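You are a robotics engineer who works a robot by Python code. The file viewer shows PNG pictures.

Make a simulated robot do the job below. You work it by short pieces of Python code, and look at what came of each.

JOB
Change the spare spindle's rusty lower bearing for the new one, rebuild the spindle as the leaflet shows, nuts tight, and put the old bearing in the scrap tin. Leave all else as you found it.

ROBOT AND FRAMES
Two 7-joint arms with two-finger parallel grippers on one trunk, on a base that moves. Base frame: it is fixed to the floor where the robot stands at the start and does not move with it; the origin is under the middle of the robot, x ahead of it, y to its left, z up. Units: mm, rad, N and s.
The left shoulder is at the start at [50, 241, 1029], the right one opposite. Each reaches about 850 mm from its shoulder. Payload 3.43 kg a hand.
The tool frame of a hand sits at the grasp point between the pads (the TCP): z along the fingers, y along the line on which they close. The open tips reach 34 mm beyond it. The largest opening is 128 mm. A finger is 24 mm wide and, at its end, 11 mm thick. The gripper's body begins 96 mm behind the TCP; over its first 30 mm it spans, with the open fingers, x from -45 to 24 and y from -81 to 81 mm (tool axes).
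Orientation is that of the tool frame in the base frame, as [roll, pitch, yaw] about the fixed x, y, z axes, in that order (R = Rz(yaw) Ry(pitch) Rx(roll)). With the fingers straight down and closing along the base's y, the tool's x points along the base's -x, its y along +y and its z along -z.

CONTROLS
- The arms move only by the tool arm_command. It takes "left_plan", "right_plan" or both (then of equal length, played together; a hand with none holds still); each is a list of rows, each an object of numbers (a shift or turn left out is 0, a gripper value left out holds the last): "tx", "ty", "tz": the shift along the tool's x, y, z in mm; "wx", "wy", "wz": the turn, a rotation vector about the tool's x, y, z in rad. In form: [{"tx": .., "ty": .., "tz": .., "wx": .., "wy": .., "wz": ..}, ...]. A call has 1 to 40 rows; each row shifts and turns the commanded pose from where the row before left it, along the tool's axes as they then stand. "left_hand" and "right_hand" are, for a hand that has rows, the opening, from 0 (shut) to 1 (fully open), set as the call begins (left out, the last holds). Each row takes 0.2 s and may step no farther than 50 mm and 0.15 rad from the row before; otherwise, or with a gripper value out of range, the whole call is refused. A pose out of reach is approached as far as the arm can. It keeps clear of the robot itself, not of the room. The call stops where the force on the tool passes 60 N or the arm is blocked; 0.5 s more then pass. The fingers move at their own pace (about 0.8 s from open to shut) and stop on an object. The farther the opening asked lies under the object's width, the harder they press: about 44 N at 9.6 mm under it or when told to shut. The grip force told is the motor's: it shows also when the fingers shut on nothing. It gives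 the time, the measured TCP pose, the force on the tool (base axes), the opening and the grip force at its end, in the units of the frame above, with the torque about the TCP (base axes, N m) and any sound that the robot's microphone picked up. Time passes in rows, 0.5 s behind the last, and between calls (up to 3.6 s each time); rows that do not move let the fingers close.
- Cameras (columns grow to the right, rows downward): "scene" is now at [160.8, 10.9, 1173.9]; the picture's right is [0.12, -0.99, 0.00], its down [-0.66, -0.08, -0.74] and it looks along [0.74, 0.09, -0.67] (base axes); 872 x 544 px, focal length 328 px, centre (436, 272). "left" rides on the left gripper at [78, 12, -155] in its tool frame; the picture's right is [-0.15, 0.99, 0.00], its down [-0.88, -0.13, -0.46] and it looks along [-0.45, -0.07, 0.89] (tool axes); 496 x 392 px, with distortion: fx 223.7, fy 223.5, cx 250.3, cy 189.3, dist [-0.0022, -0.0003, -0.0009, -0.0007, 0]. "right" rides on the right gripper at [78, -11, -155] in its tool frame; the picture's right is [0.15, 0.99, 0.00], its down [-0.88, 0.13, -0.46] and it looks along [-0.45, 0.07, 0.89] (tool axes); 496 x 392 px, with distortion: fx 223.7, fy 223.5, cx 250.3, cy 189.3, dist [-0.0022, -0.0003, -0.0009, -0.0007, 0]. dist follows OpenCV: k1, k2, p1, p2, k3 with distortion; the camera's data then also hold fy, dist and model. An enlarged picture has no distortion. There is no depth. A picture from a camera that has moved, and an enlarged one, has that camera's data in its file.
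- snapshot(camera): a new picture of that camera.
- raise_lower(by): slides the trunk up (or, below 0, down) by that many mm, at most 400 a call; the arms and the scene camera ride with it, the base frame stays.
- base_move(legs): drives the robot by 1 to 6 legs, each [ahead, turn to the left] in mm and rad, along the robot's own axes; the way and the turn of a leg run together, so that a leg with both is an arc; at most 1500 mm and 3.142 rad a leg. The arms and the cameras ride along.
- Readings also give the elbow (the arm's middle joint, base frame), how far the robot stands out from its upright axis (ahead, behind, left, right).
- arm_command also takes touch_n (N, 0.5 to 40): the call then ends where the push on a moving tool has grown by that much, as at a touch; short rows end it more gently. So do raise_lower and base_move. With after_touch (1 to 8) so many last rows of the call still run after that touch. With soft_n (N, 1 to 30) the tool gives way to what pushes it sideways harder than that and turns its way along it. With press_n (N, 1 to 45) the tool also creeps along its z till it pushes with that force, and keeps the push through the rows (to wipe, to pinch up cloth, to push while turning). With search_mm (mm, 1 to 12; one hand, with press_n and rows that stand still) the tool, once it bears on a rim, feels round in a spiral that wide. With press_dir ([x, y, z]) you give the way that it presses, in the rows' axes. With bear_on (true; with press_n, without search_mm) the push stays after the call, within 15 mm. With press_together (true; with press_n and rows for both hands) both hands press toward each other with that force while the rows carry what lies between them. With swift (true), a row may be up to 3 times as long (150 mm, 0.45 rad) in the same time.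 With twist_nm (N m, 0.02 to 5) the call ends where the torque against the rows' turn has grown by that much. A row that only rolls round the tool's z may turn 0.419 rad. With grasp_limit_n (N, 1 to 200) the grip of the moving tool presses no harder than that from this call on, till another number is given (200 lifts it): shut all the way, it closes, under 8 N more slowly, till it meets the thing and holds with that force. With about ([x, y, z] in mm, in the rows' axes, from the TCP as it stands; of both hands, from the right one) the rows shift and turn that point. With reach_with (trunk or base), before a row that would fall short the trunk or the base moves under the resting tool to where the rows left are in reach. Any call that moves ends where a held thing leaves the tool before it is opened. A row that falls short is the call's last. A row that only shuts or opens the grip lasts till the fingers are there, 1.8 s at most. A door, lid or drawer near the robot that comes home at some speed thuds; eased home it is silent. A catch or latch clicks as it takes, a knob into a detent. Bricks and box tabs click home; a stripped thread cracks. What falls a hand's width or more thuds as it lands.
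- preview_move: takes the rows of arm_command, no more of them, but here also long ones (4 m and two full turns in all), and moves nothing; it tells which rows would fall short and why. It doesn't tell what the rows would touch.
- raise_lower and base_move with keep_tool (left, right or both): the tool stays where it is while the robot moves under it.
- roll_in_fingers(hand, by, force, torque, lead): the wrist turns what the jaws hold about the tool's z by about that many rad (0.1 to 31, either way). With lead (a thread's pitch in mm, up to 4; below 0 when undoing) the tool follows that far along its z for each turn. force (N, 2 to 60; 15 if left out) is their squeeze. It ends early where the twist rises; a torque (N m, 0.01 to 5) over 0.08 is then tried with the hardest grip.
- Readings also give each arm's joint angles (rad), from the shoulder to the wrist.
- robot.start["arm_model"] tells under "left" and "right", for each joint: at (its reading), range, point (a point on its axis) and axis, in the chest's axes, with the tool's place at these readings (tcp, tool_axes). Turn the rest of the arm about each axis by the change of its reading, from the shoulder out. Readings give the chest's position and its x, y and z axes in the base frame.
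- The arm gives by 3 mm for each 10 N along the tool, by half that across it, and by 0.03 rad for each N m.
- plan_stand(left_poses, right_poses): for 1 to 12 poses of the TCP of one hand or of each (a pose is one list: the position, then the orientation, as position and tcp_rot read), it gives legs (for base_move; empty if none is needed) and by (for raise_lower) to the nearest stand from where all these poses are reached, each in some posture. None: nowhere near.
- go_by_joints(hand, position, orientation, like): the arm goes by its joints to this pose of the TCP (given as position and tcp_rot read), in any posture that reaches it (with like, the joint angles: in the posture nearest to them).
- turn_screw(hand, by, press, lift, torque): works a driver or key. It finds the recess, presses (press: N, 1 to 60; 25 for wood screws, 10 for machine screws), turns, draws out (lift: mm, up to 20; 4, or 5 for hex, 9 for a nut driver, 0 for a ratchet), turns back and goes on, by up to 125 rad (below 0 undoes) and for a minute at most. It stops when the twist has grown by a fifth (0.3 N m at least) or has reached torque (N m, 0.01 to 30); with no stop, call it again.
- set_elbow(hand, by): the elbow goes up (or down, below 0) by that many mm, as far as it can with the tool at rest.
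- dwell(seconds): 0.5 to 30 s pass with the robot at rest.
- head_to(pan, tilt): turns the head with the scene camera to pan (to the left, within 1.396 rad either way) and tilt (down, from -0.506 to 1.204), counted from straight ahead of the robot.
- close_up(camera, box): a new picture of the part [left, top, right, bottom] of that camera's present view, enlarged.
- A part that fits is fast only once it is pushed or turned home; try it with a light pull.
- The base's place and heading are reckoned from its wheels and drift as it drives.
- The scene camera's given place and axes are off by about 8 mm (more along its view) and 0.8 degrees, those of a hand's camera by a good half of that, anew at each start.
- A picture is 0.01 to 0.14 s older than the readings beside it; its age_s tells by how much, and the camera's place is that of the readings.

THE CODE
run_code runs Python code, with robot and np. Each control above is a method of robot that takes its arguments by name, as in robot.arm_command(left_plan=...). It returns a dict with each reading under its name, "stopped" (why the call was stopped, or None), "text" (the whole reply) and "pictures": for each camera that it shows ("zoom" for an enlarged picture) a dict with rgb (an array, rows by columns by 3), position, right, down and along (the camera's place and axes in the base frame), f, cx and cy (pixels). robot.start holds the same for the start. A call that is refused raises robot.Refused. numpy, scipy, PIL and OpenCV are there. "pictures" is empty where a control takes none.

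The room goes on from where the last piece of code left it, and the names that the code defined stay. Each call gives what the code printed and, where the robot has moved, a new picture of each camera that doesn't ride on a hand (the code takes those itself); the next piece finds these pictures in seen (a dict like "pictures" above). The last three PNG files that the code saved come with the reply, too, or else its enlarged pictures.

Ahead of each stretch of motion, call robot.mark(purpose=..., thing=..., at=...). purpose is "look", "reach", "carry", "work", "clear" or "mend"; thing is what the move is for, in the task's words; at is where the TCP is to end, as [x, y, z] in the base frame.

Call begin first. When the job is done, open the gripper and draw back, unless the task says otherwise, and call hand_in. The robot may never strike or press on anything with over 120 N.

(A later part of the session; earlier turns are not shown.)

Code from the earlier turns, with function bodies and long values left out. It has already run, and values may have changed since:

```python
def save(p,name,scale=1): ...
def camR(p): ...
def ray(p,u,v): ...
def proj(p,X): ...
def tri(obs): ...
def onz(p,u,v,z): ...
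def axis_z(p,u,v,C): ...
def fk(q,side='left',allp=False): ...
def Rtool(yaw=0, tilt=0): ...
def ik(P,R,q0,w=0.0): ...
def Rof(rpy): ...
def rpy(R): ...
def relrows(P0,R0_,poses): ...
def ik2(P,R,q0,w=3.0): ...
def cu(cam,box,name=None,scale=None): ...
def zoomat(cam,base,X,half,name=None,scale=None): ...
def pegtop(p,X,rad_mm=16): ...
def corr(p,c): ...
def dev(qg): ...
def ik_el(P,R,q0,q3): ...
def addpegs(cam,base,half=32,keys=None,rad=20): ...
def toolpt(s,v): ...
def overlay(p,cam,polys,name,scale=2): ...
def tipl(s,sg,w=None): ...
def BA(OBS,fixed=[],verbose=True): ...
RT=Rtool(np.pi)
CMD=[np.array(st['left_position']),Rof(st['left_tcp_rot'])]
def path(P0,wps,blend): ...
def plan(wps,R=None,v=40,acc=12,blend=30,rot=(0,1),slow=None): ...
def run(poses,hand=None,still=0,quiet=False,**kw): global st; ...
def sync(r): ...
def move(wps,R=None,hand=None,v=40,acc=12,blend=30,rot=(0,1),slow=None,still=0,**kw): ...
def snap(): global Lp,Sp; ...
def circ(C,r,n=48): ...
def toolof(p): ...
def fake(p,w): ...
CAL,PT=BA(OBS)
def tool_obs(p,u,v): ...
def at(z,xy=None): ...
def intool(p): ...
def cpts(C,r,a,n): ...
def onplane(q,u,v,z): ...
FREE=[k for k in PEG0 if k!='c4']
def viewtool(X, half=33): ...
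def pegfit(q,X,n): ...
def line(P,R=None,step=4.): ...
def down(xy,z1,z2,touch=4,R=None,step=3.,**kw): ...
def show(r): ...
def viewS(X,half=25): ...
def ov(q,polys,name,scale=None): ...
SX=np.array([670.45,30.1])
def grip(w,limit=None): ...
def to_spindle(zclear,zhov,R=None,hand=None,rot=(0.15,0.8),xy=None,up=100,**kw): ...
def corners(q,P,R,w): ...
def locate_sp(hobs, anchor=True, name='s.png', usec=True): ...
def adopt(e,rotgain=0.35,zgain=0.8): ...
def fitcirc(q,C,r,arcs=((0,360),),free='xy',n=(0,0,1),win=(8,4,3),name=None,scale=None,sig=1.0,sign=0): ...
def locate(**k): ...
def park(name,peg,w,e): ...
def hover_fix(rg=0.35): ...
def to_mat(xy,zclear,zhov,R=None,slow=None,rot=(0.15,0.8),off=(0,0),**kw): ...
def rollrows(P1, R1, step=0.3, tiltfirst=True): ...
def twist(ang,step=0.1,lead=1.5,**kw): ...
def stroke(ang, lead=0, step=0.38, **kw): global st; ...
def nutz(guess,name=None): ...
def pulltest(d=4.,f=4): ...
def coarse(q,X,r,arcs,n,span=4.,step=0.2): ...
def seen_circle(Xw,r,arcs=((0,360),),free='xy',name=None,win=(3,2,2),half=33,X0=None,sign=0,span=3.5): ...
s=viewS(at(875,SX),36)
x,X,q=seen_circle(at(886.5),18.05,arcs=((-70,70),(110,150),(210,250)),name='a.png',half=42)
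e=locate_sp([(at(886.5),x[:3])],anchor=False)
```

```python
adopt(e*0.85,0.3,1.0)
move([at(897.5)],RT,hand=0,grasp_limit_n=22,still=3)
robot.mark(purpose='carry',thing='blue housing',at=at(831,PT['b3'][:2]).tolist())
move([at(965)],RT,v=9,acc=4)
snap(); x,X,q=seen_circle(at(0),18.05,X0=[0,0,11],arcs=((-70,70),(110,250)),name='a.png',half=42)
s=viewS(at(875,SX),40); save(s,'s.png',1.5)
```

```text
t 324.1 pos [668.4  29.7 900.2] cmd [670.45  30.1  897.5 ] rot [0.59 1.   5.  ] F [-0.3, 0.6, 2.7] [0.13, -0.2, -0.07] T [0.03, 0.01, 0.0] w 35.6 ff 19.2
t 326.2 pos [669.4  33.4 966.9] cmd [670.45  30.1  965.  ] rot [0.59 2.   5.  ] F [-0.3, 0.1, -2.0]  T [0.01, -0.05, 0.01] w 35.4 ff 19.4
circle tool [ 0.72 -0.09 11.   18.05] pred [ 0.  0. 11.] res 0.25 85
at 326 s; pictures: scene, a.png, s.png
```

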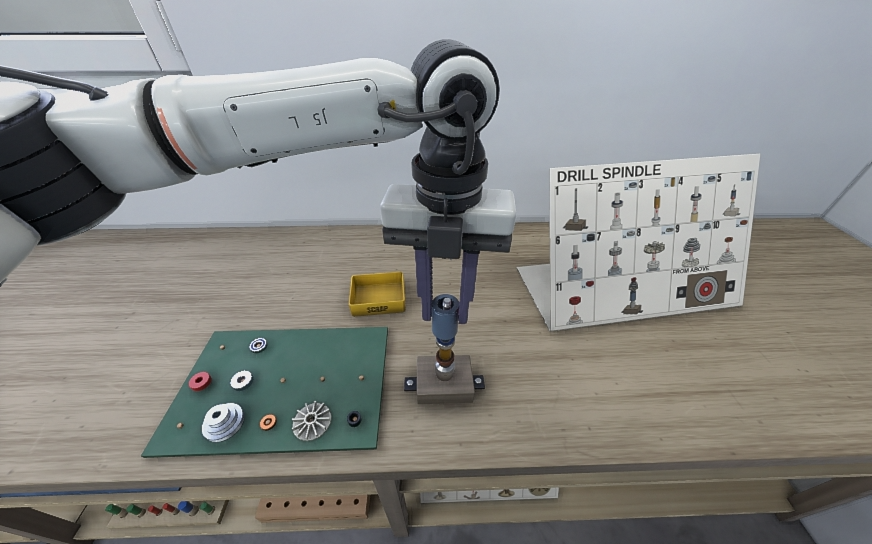

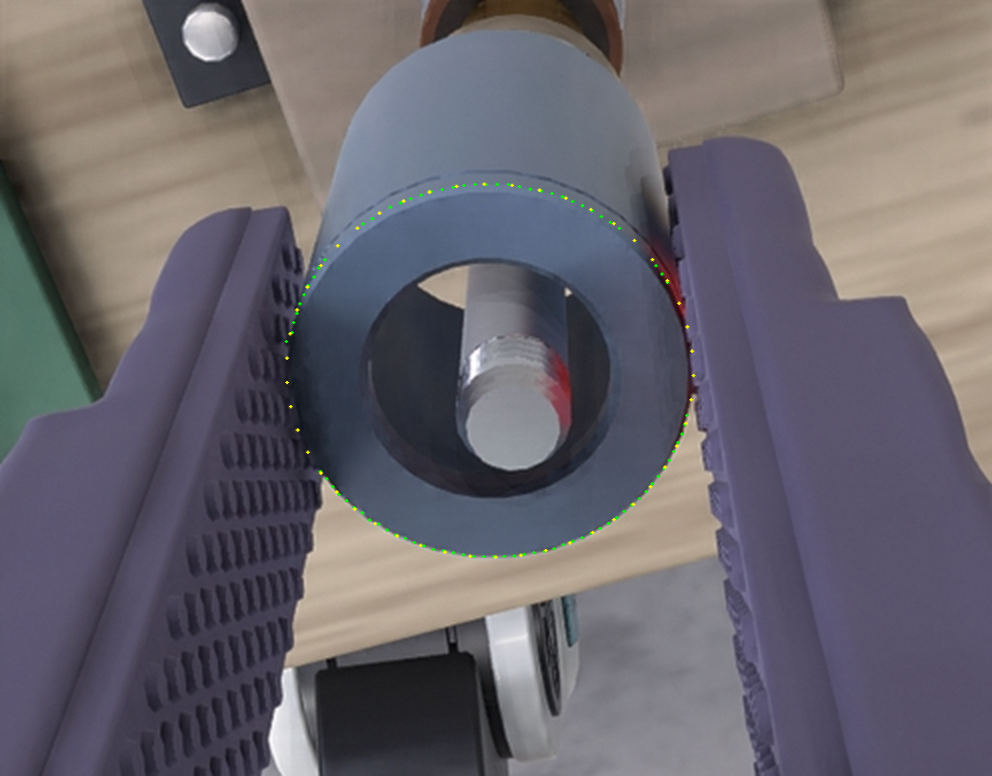

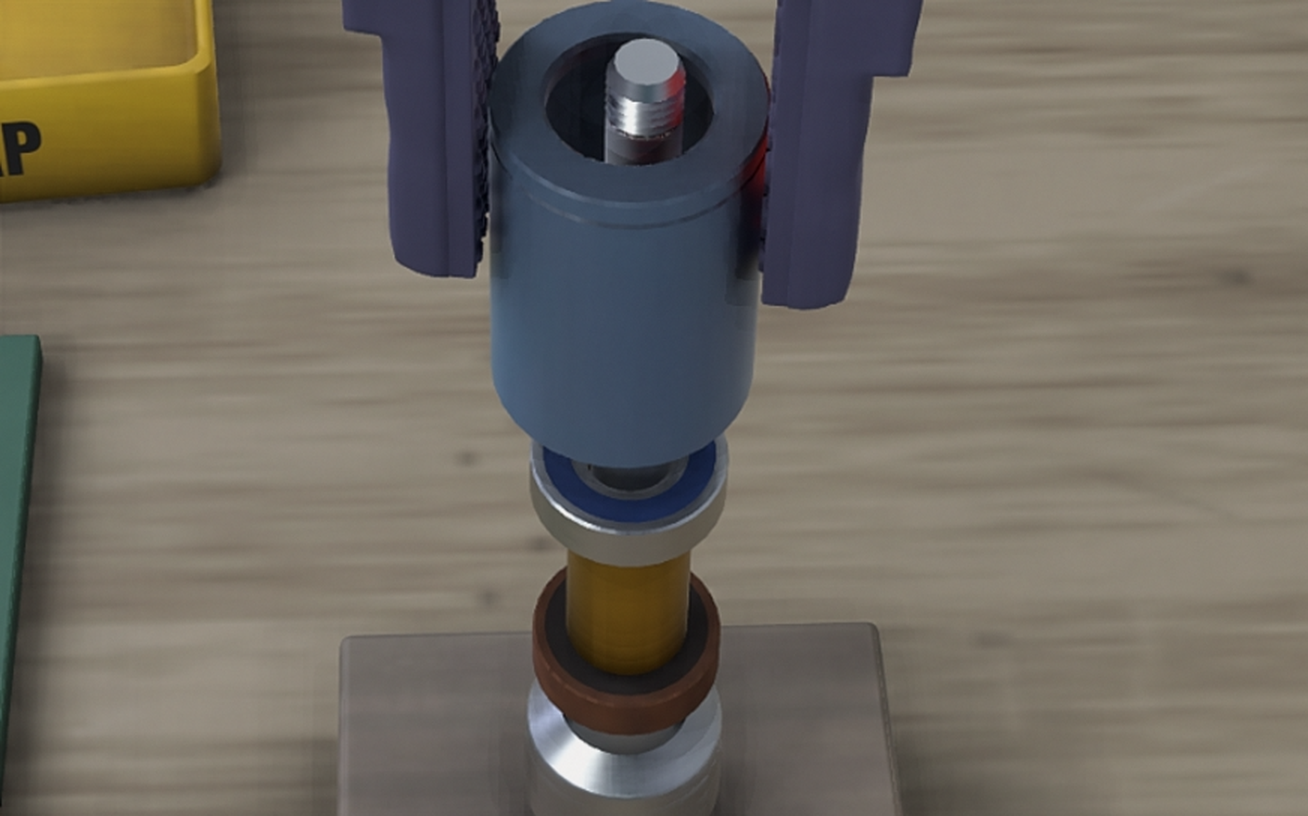

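```python
CMD[0][1]+=2.0
FREE.remove('b3')
r=to_mat(PT['b3'],1033,848,slow=[(0,65,20)])
snap(); e=locate(); x,X,q=seen_circle(at(0),18.05,X0=[0.5,0,11.5],arcs=((-70,70),(110,250)),name='a.png',half=42)
s=viewS(at(860,SX),28); sB0=s
print('upper top',fitcirc(s,at(882.8),14,free='yzr',arcs=((30,100),(260,330)),win=(5,3,2)))
print('upper bot',fitcirc(s,at(875.8),14,free='yz',arcs=((120,240),),win=(5,3,2)))
ov(s,[circ(at(883.3),14),circ(at(875.3),14),circ(at(841.3),14),circ(at(833.3),14),circ(at(841.3),9)],'s.png')
```

```text
t 329.8 pos [637.8 297.6 847.4] cmd [637.99 299.25 848.  ] rot [0.59 1.   5.  ] F [-0.5, -0.1, -1.0]  T [0.01, -0.01, -0.02] w 35.4 ff 19.6
locate ['b1', 'b2', 'c5'] tip err [-0.   0.3 -1.3] rot mrad [-0.28  0.1   0.97] maxres 0.4
circle tool [ 0.48 -0.11 11.5  18.05] pred [ 0.5  0.  11.5] res 0.46 80
upper top (array([670.45,  30.58, 883.18,  13.64]), 0.19908230680054426, 45)
upper bot (array([670.45,  30.55, 875.5 ,  14.  ]), 0.03378844950143893, 40)
at 330 s; pictures: scene, t.png, a.png, s.png
```

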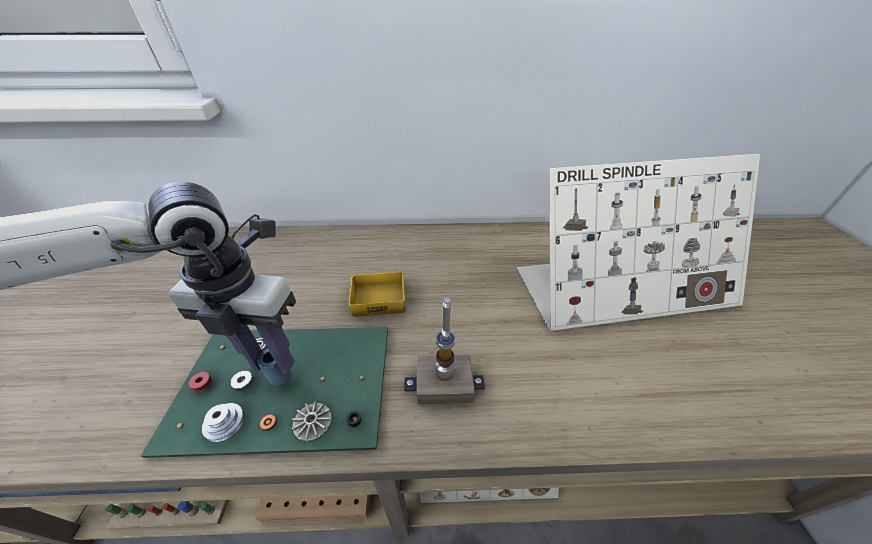

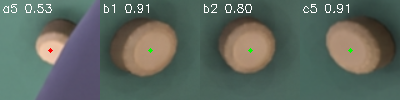

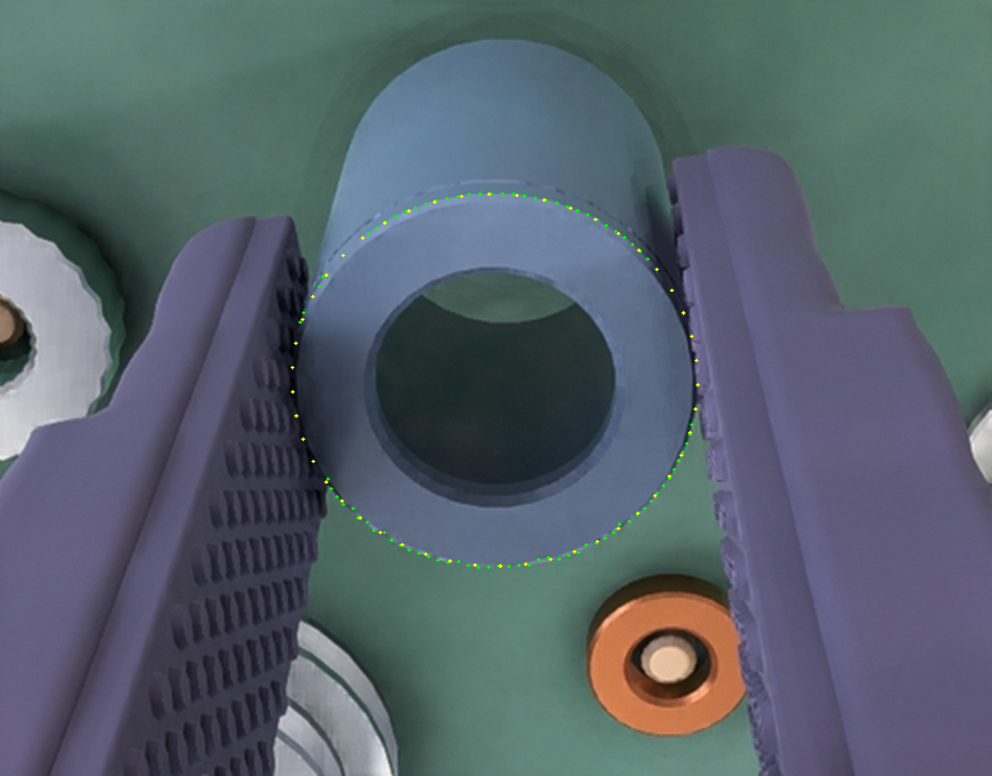

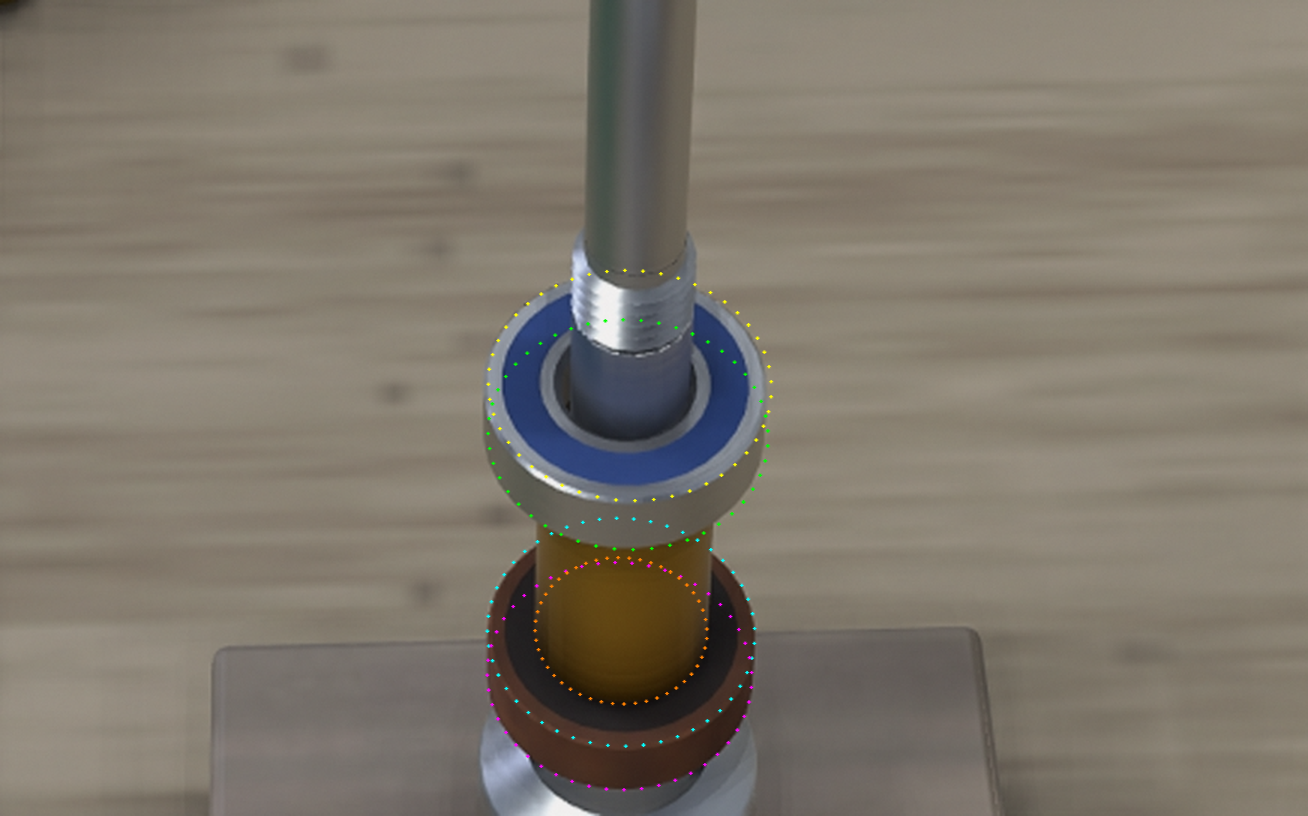

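```python
adopt(e*0.75,0.4,0.7)
r=down(PT['b3'][:2]-[0.5,0],837,827,touch=3,step=2.5)
snap(); e=locate()
assert r['stopped'] and 828.5<CMD[0][2]<834.5
park('blue housing','b3',46,e)
robot.mark(purpose='reach',thing='upper bearing',at=at(910).tolist())
to_spindle(1005,942,R=RT)
e=hover_fix()
```

```text
t 331.9 pos [636.2 298.2 830.9] cmd [637.49 299.25 830.9 ] rot [0.59 1.   5.  ] F [-0.5, -0.5, -0.3]  T [-0.03, 0.0, -0.01] w 35.4 ff 19.9
    ["stopped in row 7 (left hand): the force on the tool changed by as much as was asked; the commanded pose now lies on the row's line, as far along as the tool got"]
locate ['b1', 'b2', 'c5'] tip err [-0.77  1.35 -0.62] rot mrad [-0.53  0.09  1.71] maxres 0.6
t 332.4 pos [636.2 298.2 830.9] cmd [636.95 300.19 830.9 ] rot [ 0.59  1.   -3.  ] F [0.7, -0.2, -0.3] [-0.18, -0.39, -0.1] T [-0.01, 0.02, 0.01] w 46.4 ff 0.0
t 335.6 pos [670.5  27.5 942. ] cmd [670.45  30.1  942.  ] rot [-1.59 -2.   -1.  ] F [-0.3, -0.7, -0.9]  T [-0.03, -0.02, -0.03] w 46.4 ff 0.0
circle tool [ -1.16  -2.72 -20.8    4.  ] pred [  0.    0.  -20.8] res 0.24 112
anchor [ 0.    0.01 -0.07] 0.02 120
tip err [ 1.07 -2.66 -0.25] res [ 0.34 -0.12  0.15  0.32  0.35 -0.12]
at 336 s; pictures: scene, t.png, a.png, s.png
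```

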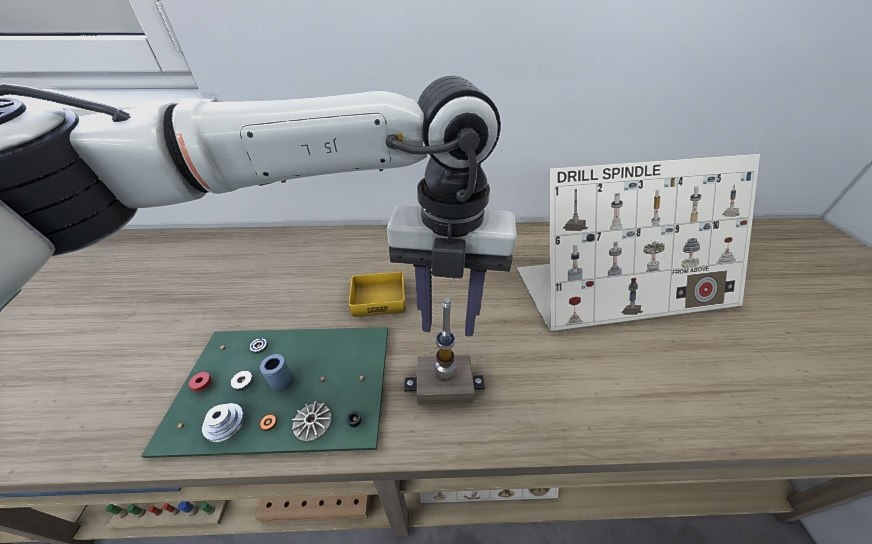

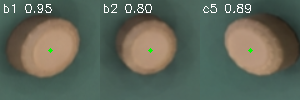

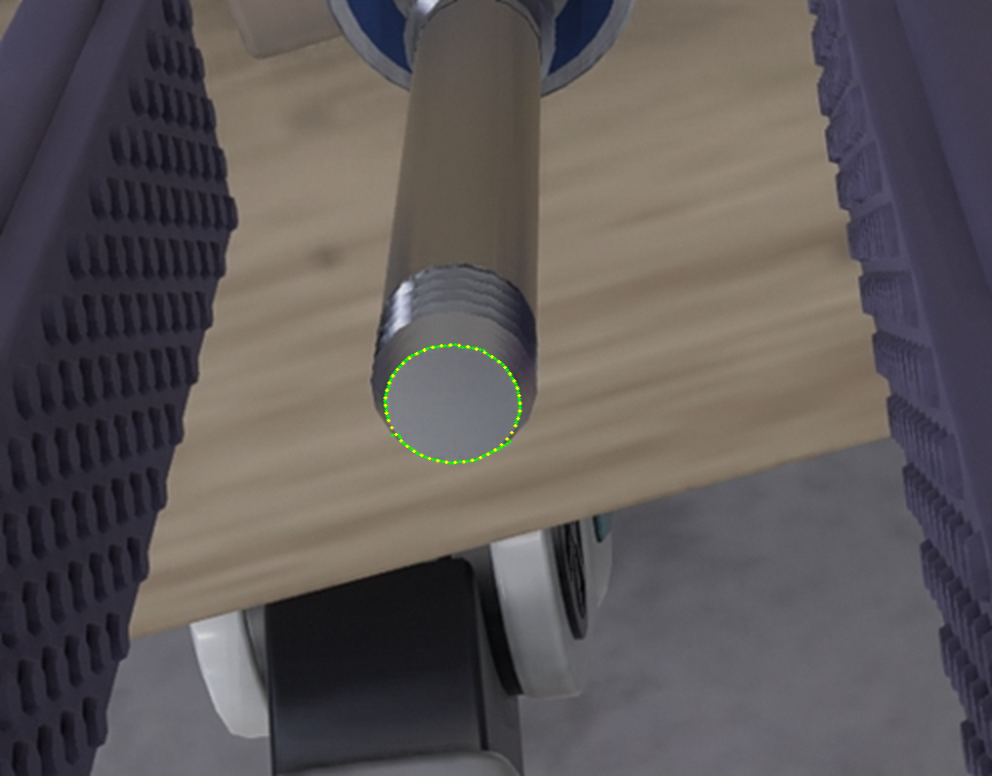

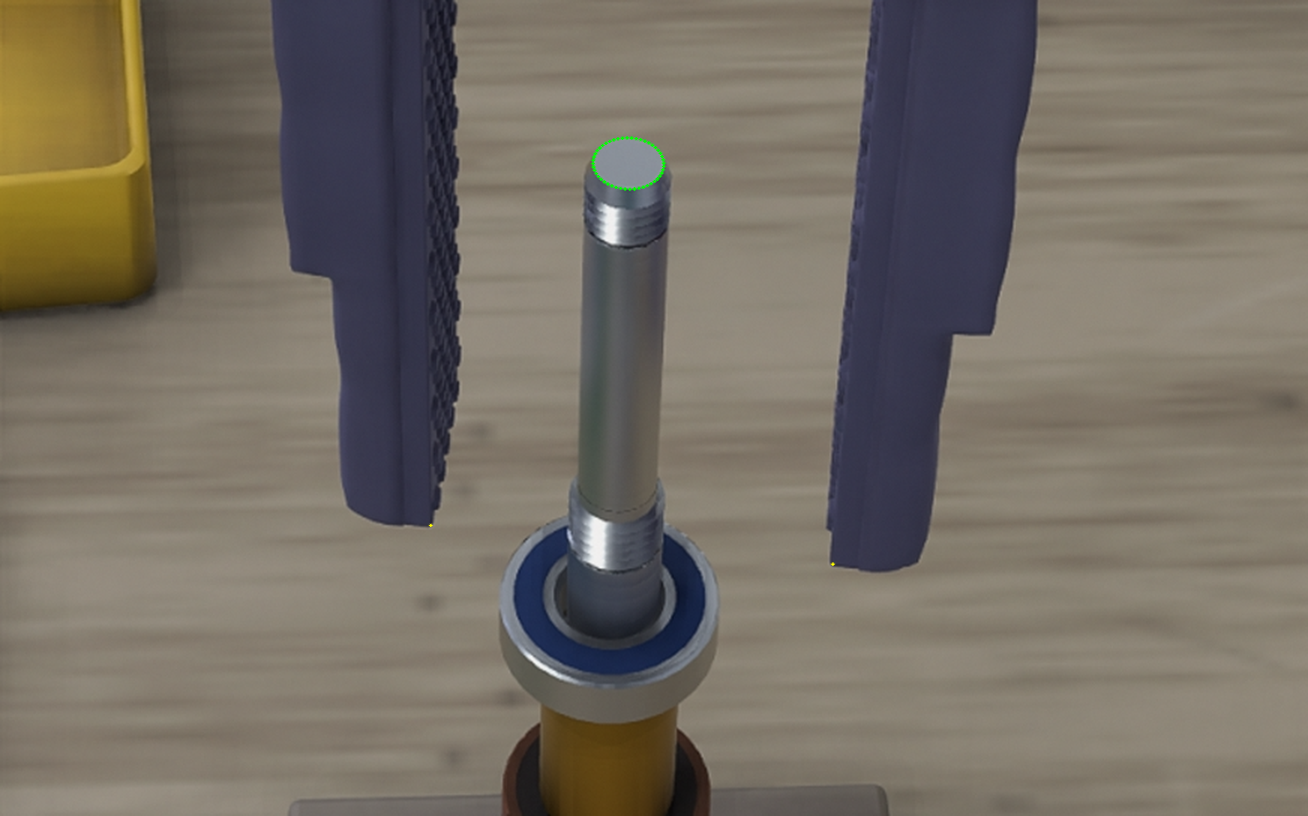

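```python
print(fitcirc(sB0,[670.45,30.55,883.2],12.2,free='yzr',arcs=((35,325),),win=(3,2,2)))
adopt(e*0.95,0.3,1.0)
move([at(910.2)],RT,v=16,acc=8,still=1,hand=40)
snap(); x,X,q=seen_circle(at(883.2),12.2,arcs=((-150,150),),name='a.png'); e=locate_sp([(at(883.2,[670.45,30.55]),x[:3])],anchor=False)
```

```text
(array([670.45,  30.56, 883.28,  12.23]), 0.006037483865138579, 97)
t 337.4 pos [669.6  29.8 912.2] cmd [670.45  30.1  910.2 ] rot [ 0.59 -2.   -1.  ] F [-0.2, 0.5, -0.5]  T [0.0, -0.02, 0.0] w 40.6 ff 0.0
circle tool [ 0.42 -0.95 27.   12.2 ] pred [ 0.  0. 27.] res 0.01 97
tip err [-0.33 -0.49  0.25] res [ 0.15 -0.08 -0.19  0.03  0.48 -0.14]
at 337 s; pictures: scene, a.png, s.png
```

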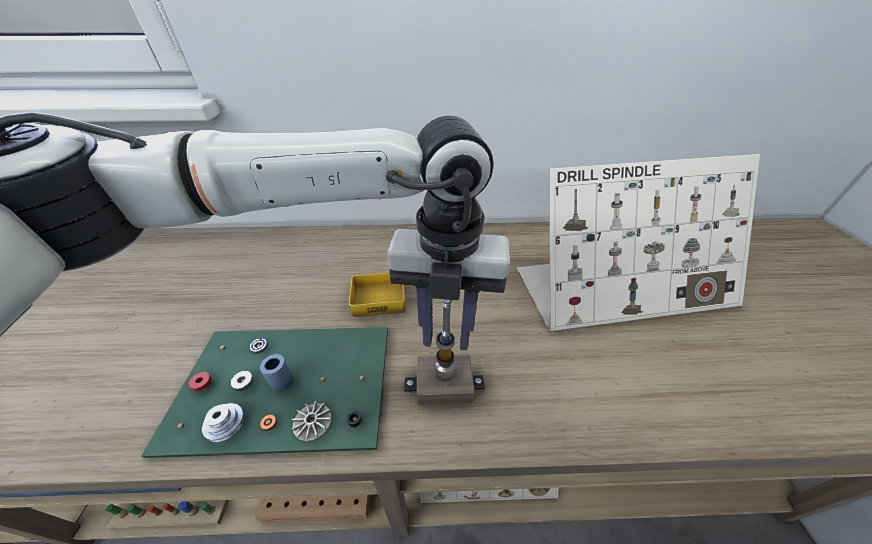

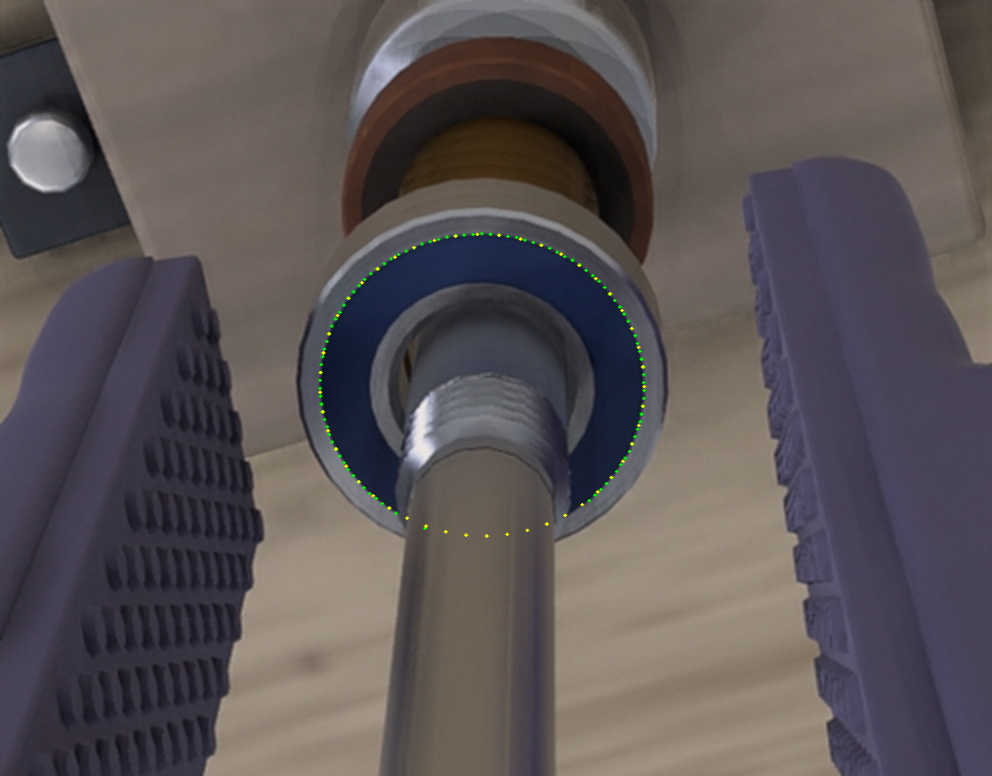

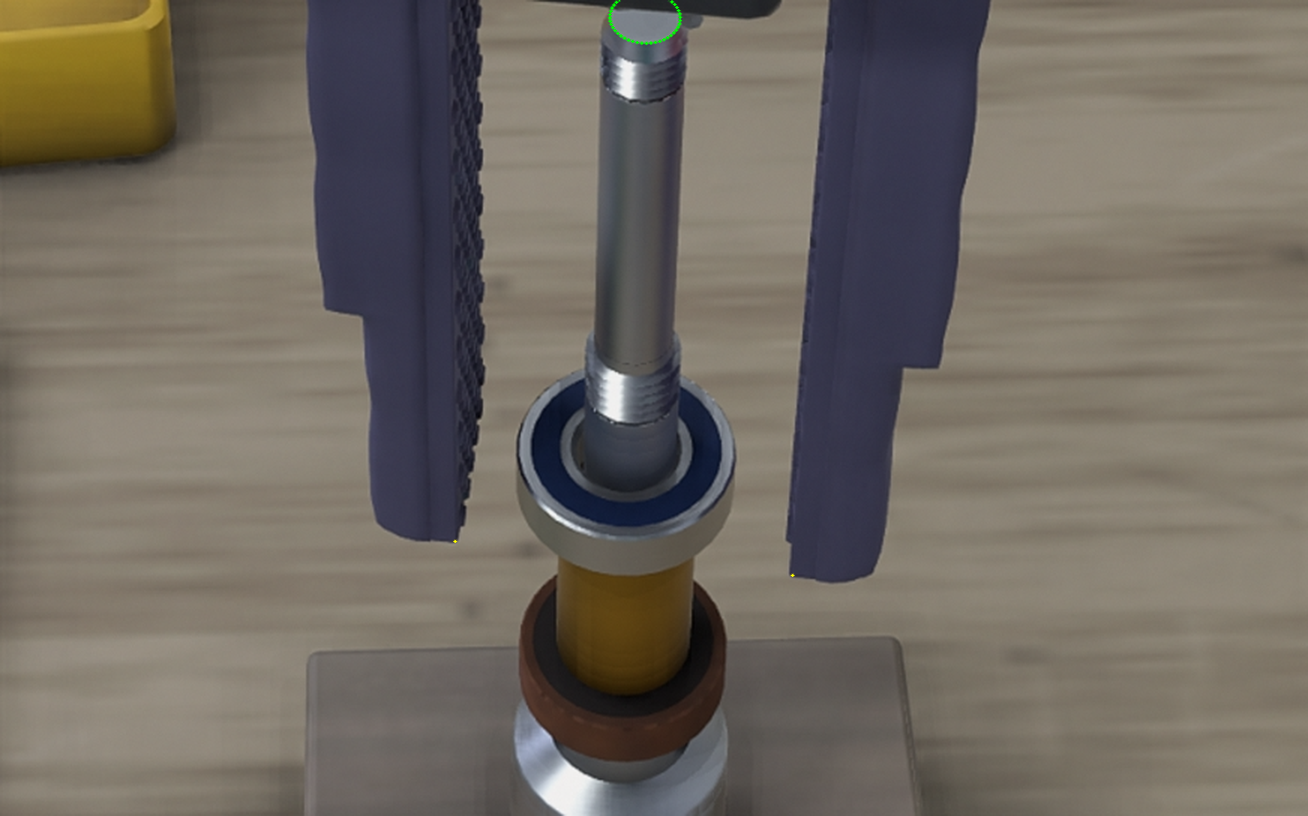

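```python
grip(0,18)
CMD[0][1]+=0.7
robot.mark(purpose='carry',thing='upper bearing',at=at(802,PT['b2'][:2]).tolist())
FREE.remove('b2')
r=to_mat(PT['b2'],1004,818,slow=[(0,32,9),(32,92,18)])
snap(); e=locate(); x,X,q=seen_circle(at(0),12.2,X0=[0.3,0,27.2],name='a.png')
```

```text
t 338.3 pos [669.6  29.8 912.3] cmd [670.45  30.1  910.2 ] rot [ 0.59 -2.   -1.  ] F [0.1, 0.4, 0.2] [0.02, 0.17, 0.01] T [-0.02, 0.04, 0.01] w 26.8 ff 11.3
t 342.5 pos [647.8 233.1 818.5] cmd [647.88 234.9  818.  ] rot [ 0.59 -2.   -1.  ] F [-0.5, -0.3, -0.8]  T [0.02, 0.03, 0.05] w 27.0 ff 16.4
locate ['b1'] tip err [-1.17  0.54  0.21] rot mrad [-0.03  0.04 -0.26] maxres 0.1
circle tool [ 0.32 -0.09 27.2  12.2 ] pred [ 0.3  0.  27.2] res 0.24 120
at 343 s; pictures: scene, t.png, a.png
```

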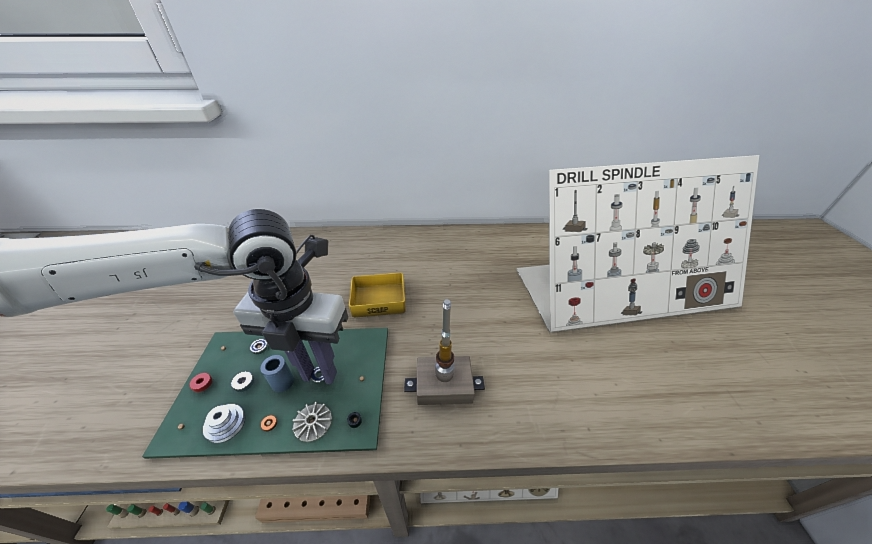

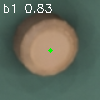

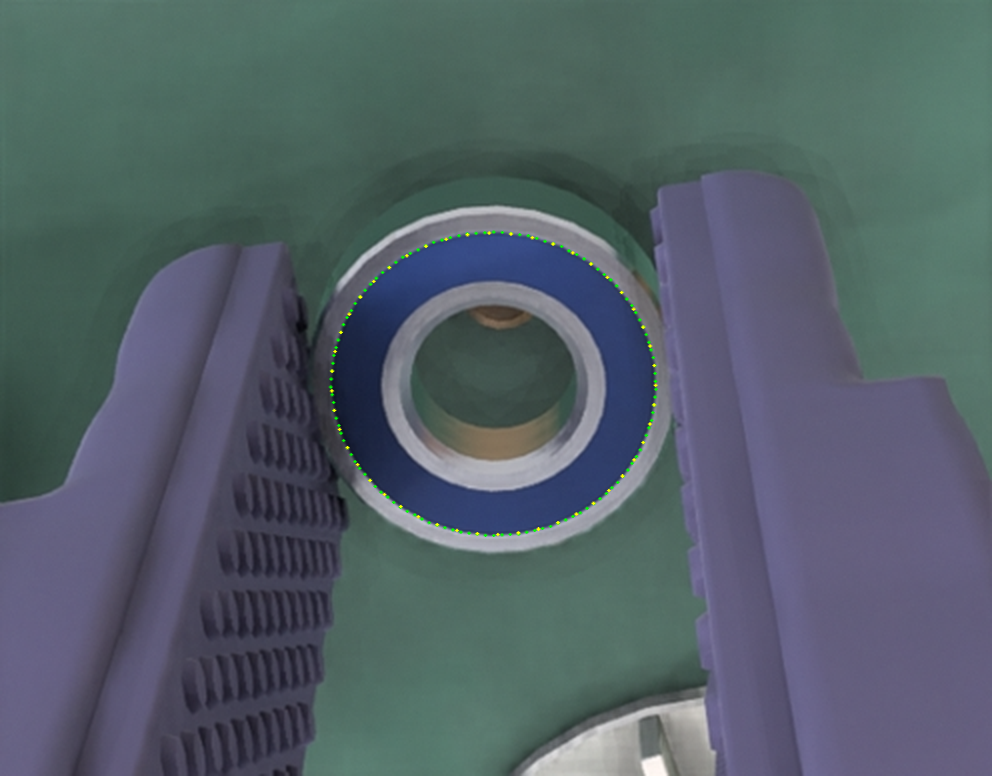

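```python
e[2]=0; adopt(e*0.75,0.3,0.5)
r=down(PT['b2'][:2]-[0.3,0],810,799,touch=3,step=2.5)
snap(); e=locate(); x,X,q=seen_circle(at(0),12.2,X0=[0.3,0,27.2],name='b.png')
assert r['stopped'] and 799.5<CMD[0][2]<804.8
park('upper bearing','b2',38,e)
robot.mark(purpose='reach',thing='brass sleeve',at=at(892).tolist())
to_spindle(1005,940,R=RT)
e=hover_fix()
```

```text
t 344.6 pos [646.6 233.7 803.1] cmd [647.58 234.9  803.1 ] rot [ 0.59 -2.   -1.  ] F [-0.4, 0.5, 0.1]  T [0.03, -0.01, 0.02] w 27.0 ff 16.9
    ["stopped in row 7 (left hand): the force on the tool changed by as much as was asked; the commanded pose now lies on the row's line, as far along as the tool got"]
locate ['b1'] tip err [-0.68  1.34 -0.11] rot mrad [ 0.01 -0.01 -0.12] maxres 0.1
circle tool [ 0.31 -0.09 27.2  12.2 ] pred [ 0.3  0.  27.2] res 0.25 120
t 345.6 pos [646.6 233.7 803.1] cmd [647.1  235.84 803.1 ] rot [ 0.59 -2.   -1.  ] F [-0.3, -0.9, 0.0] [0.11, 0.01, 0.18] T [0.0, 0.0, 0.0] w 37.7 ff 0.0
t 348.9 pos [669.2  26.1 939.6] cmd [670.45  30.1  940.  ] rot [ 0.59 -2.   -1.  ] F [-0.1, -0.1, 0.1]  T [0.02, -0.01, -0.02] w 37.7 ff 0.0
circle tool [ -0.75  -3.23 -22.8    4.  ] pred [  0.    0.  -22.8] res 0.24 113
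anchor [ 0.   -0.02  0.07] 0.01 120
tip err [ 0.29 -3.   -0.89] res [ 0.38 -0.15  0.19  0.06  0.49  0.05]
at 349 s; pictures: scene, b.png, a.png, s.png
```

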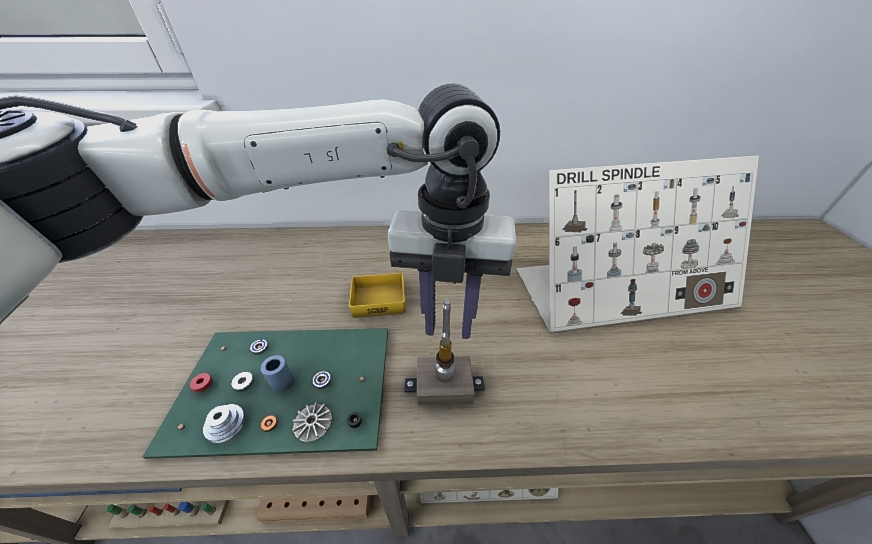

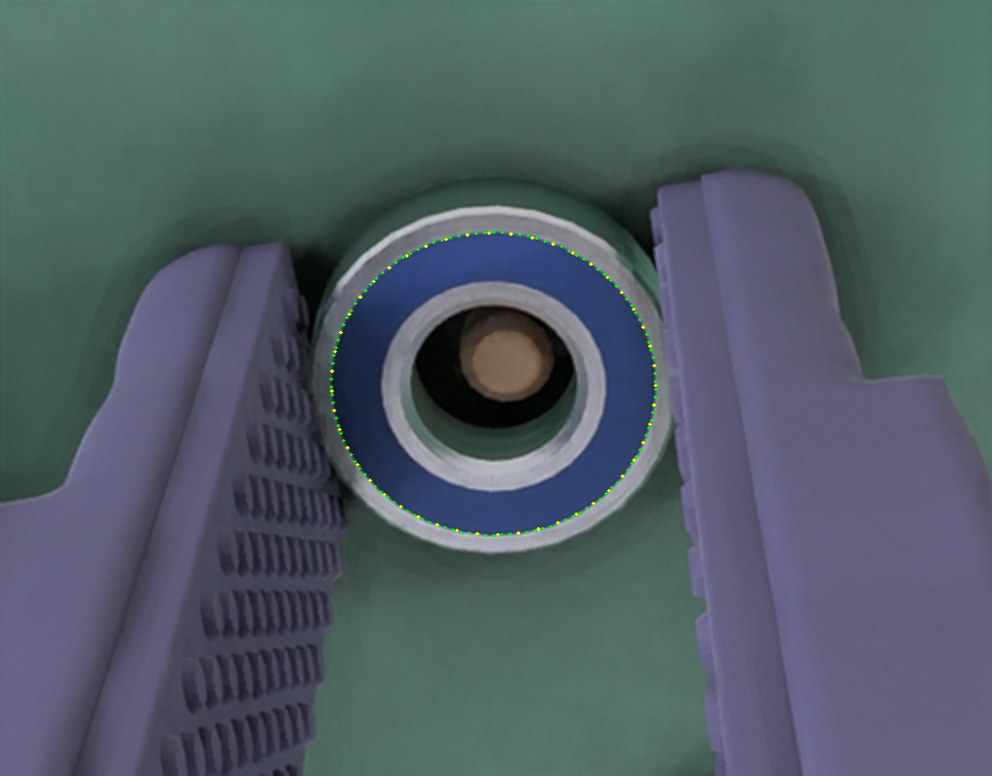

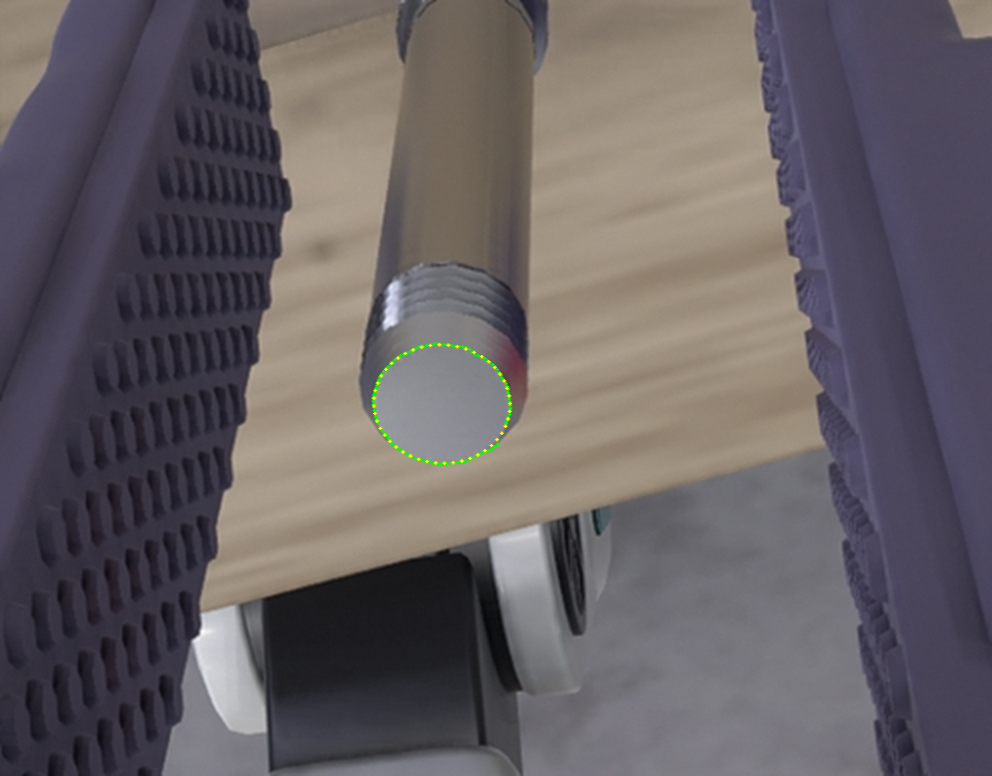

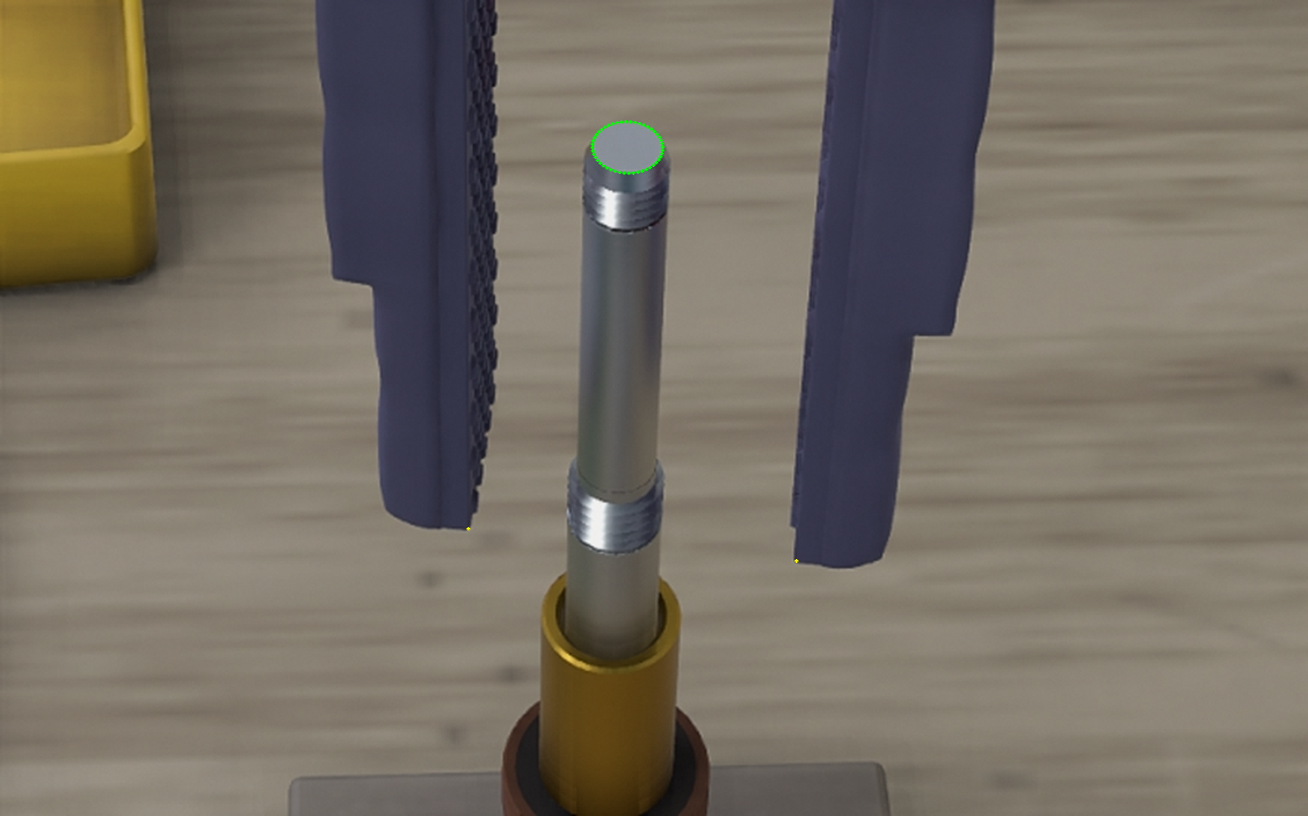

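```python
adopt(e*1.05,0.3,1.0)
move([at(892)],RT,v=18,acc=8,still=1,hand=30)
snap(); x,X,q=seen_circle(at(874.9),9,arcs=((-125,125),),name='a.png'); e=locate_sp([(at(874.9),x[:3])],anchor=False)
g=viewS(at(975,SX),36); save(g,'b.png',1.5)
```

```text
t 350.2 pos [669.5  31.3 892. ] cmd [670.45  30.1  892.  ] rot [ 0.59 -2.   -1.  ] F [-1.2, 0.7, -0.3]  T [0.0, -0.03, -0.01] w 29.6 ff 0.1
circle tool [ 0.87  0.38 17.1   9.  ] pred [ 0.   0.  17.1] res 0.01 84
tip err [-0.87  0.44 -0.07] res [ 0.29 -0.01 -0.04  0.37  0.68 -0.32]
at 350 s; pictures: scene, a.png, s.png, b.png
```

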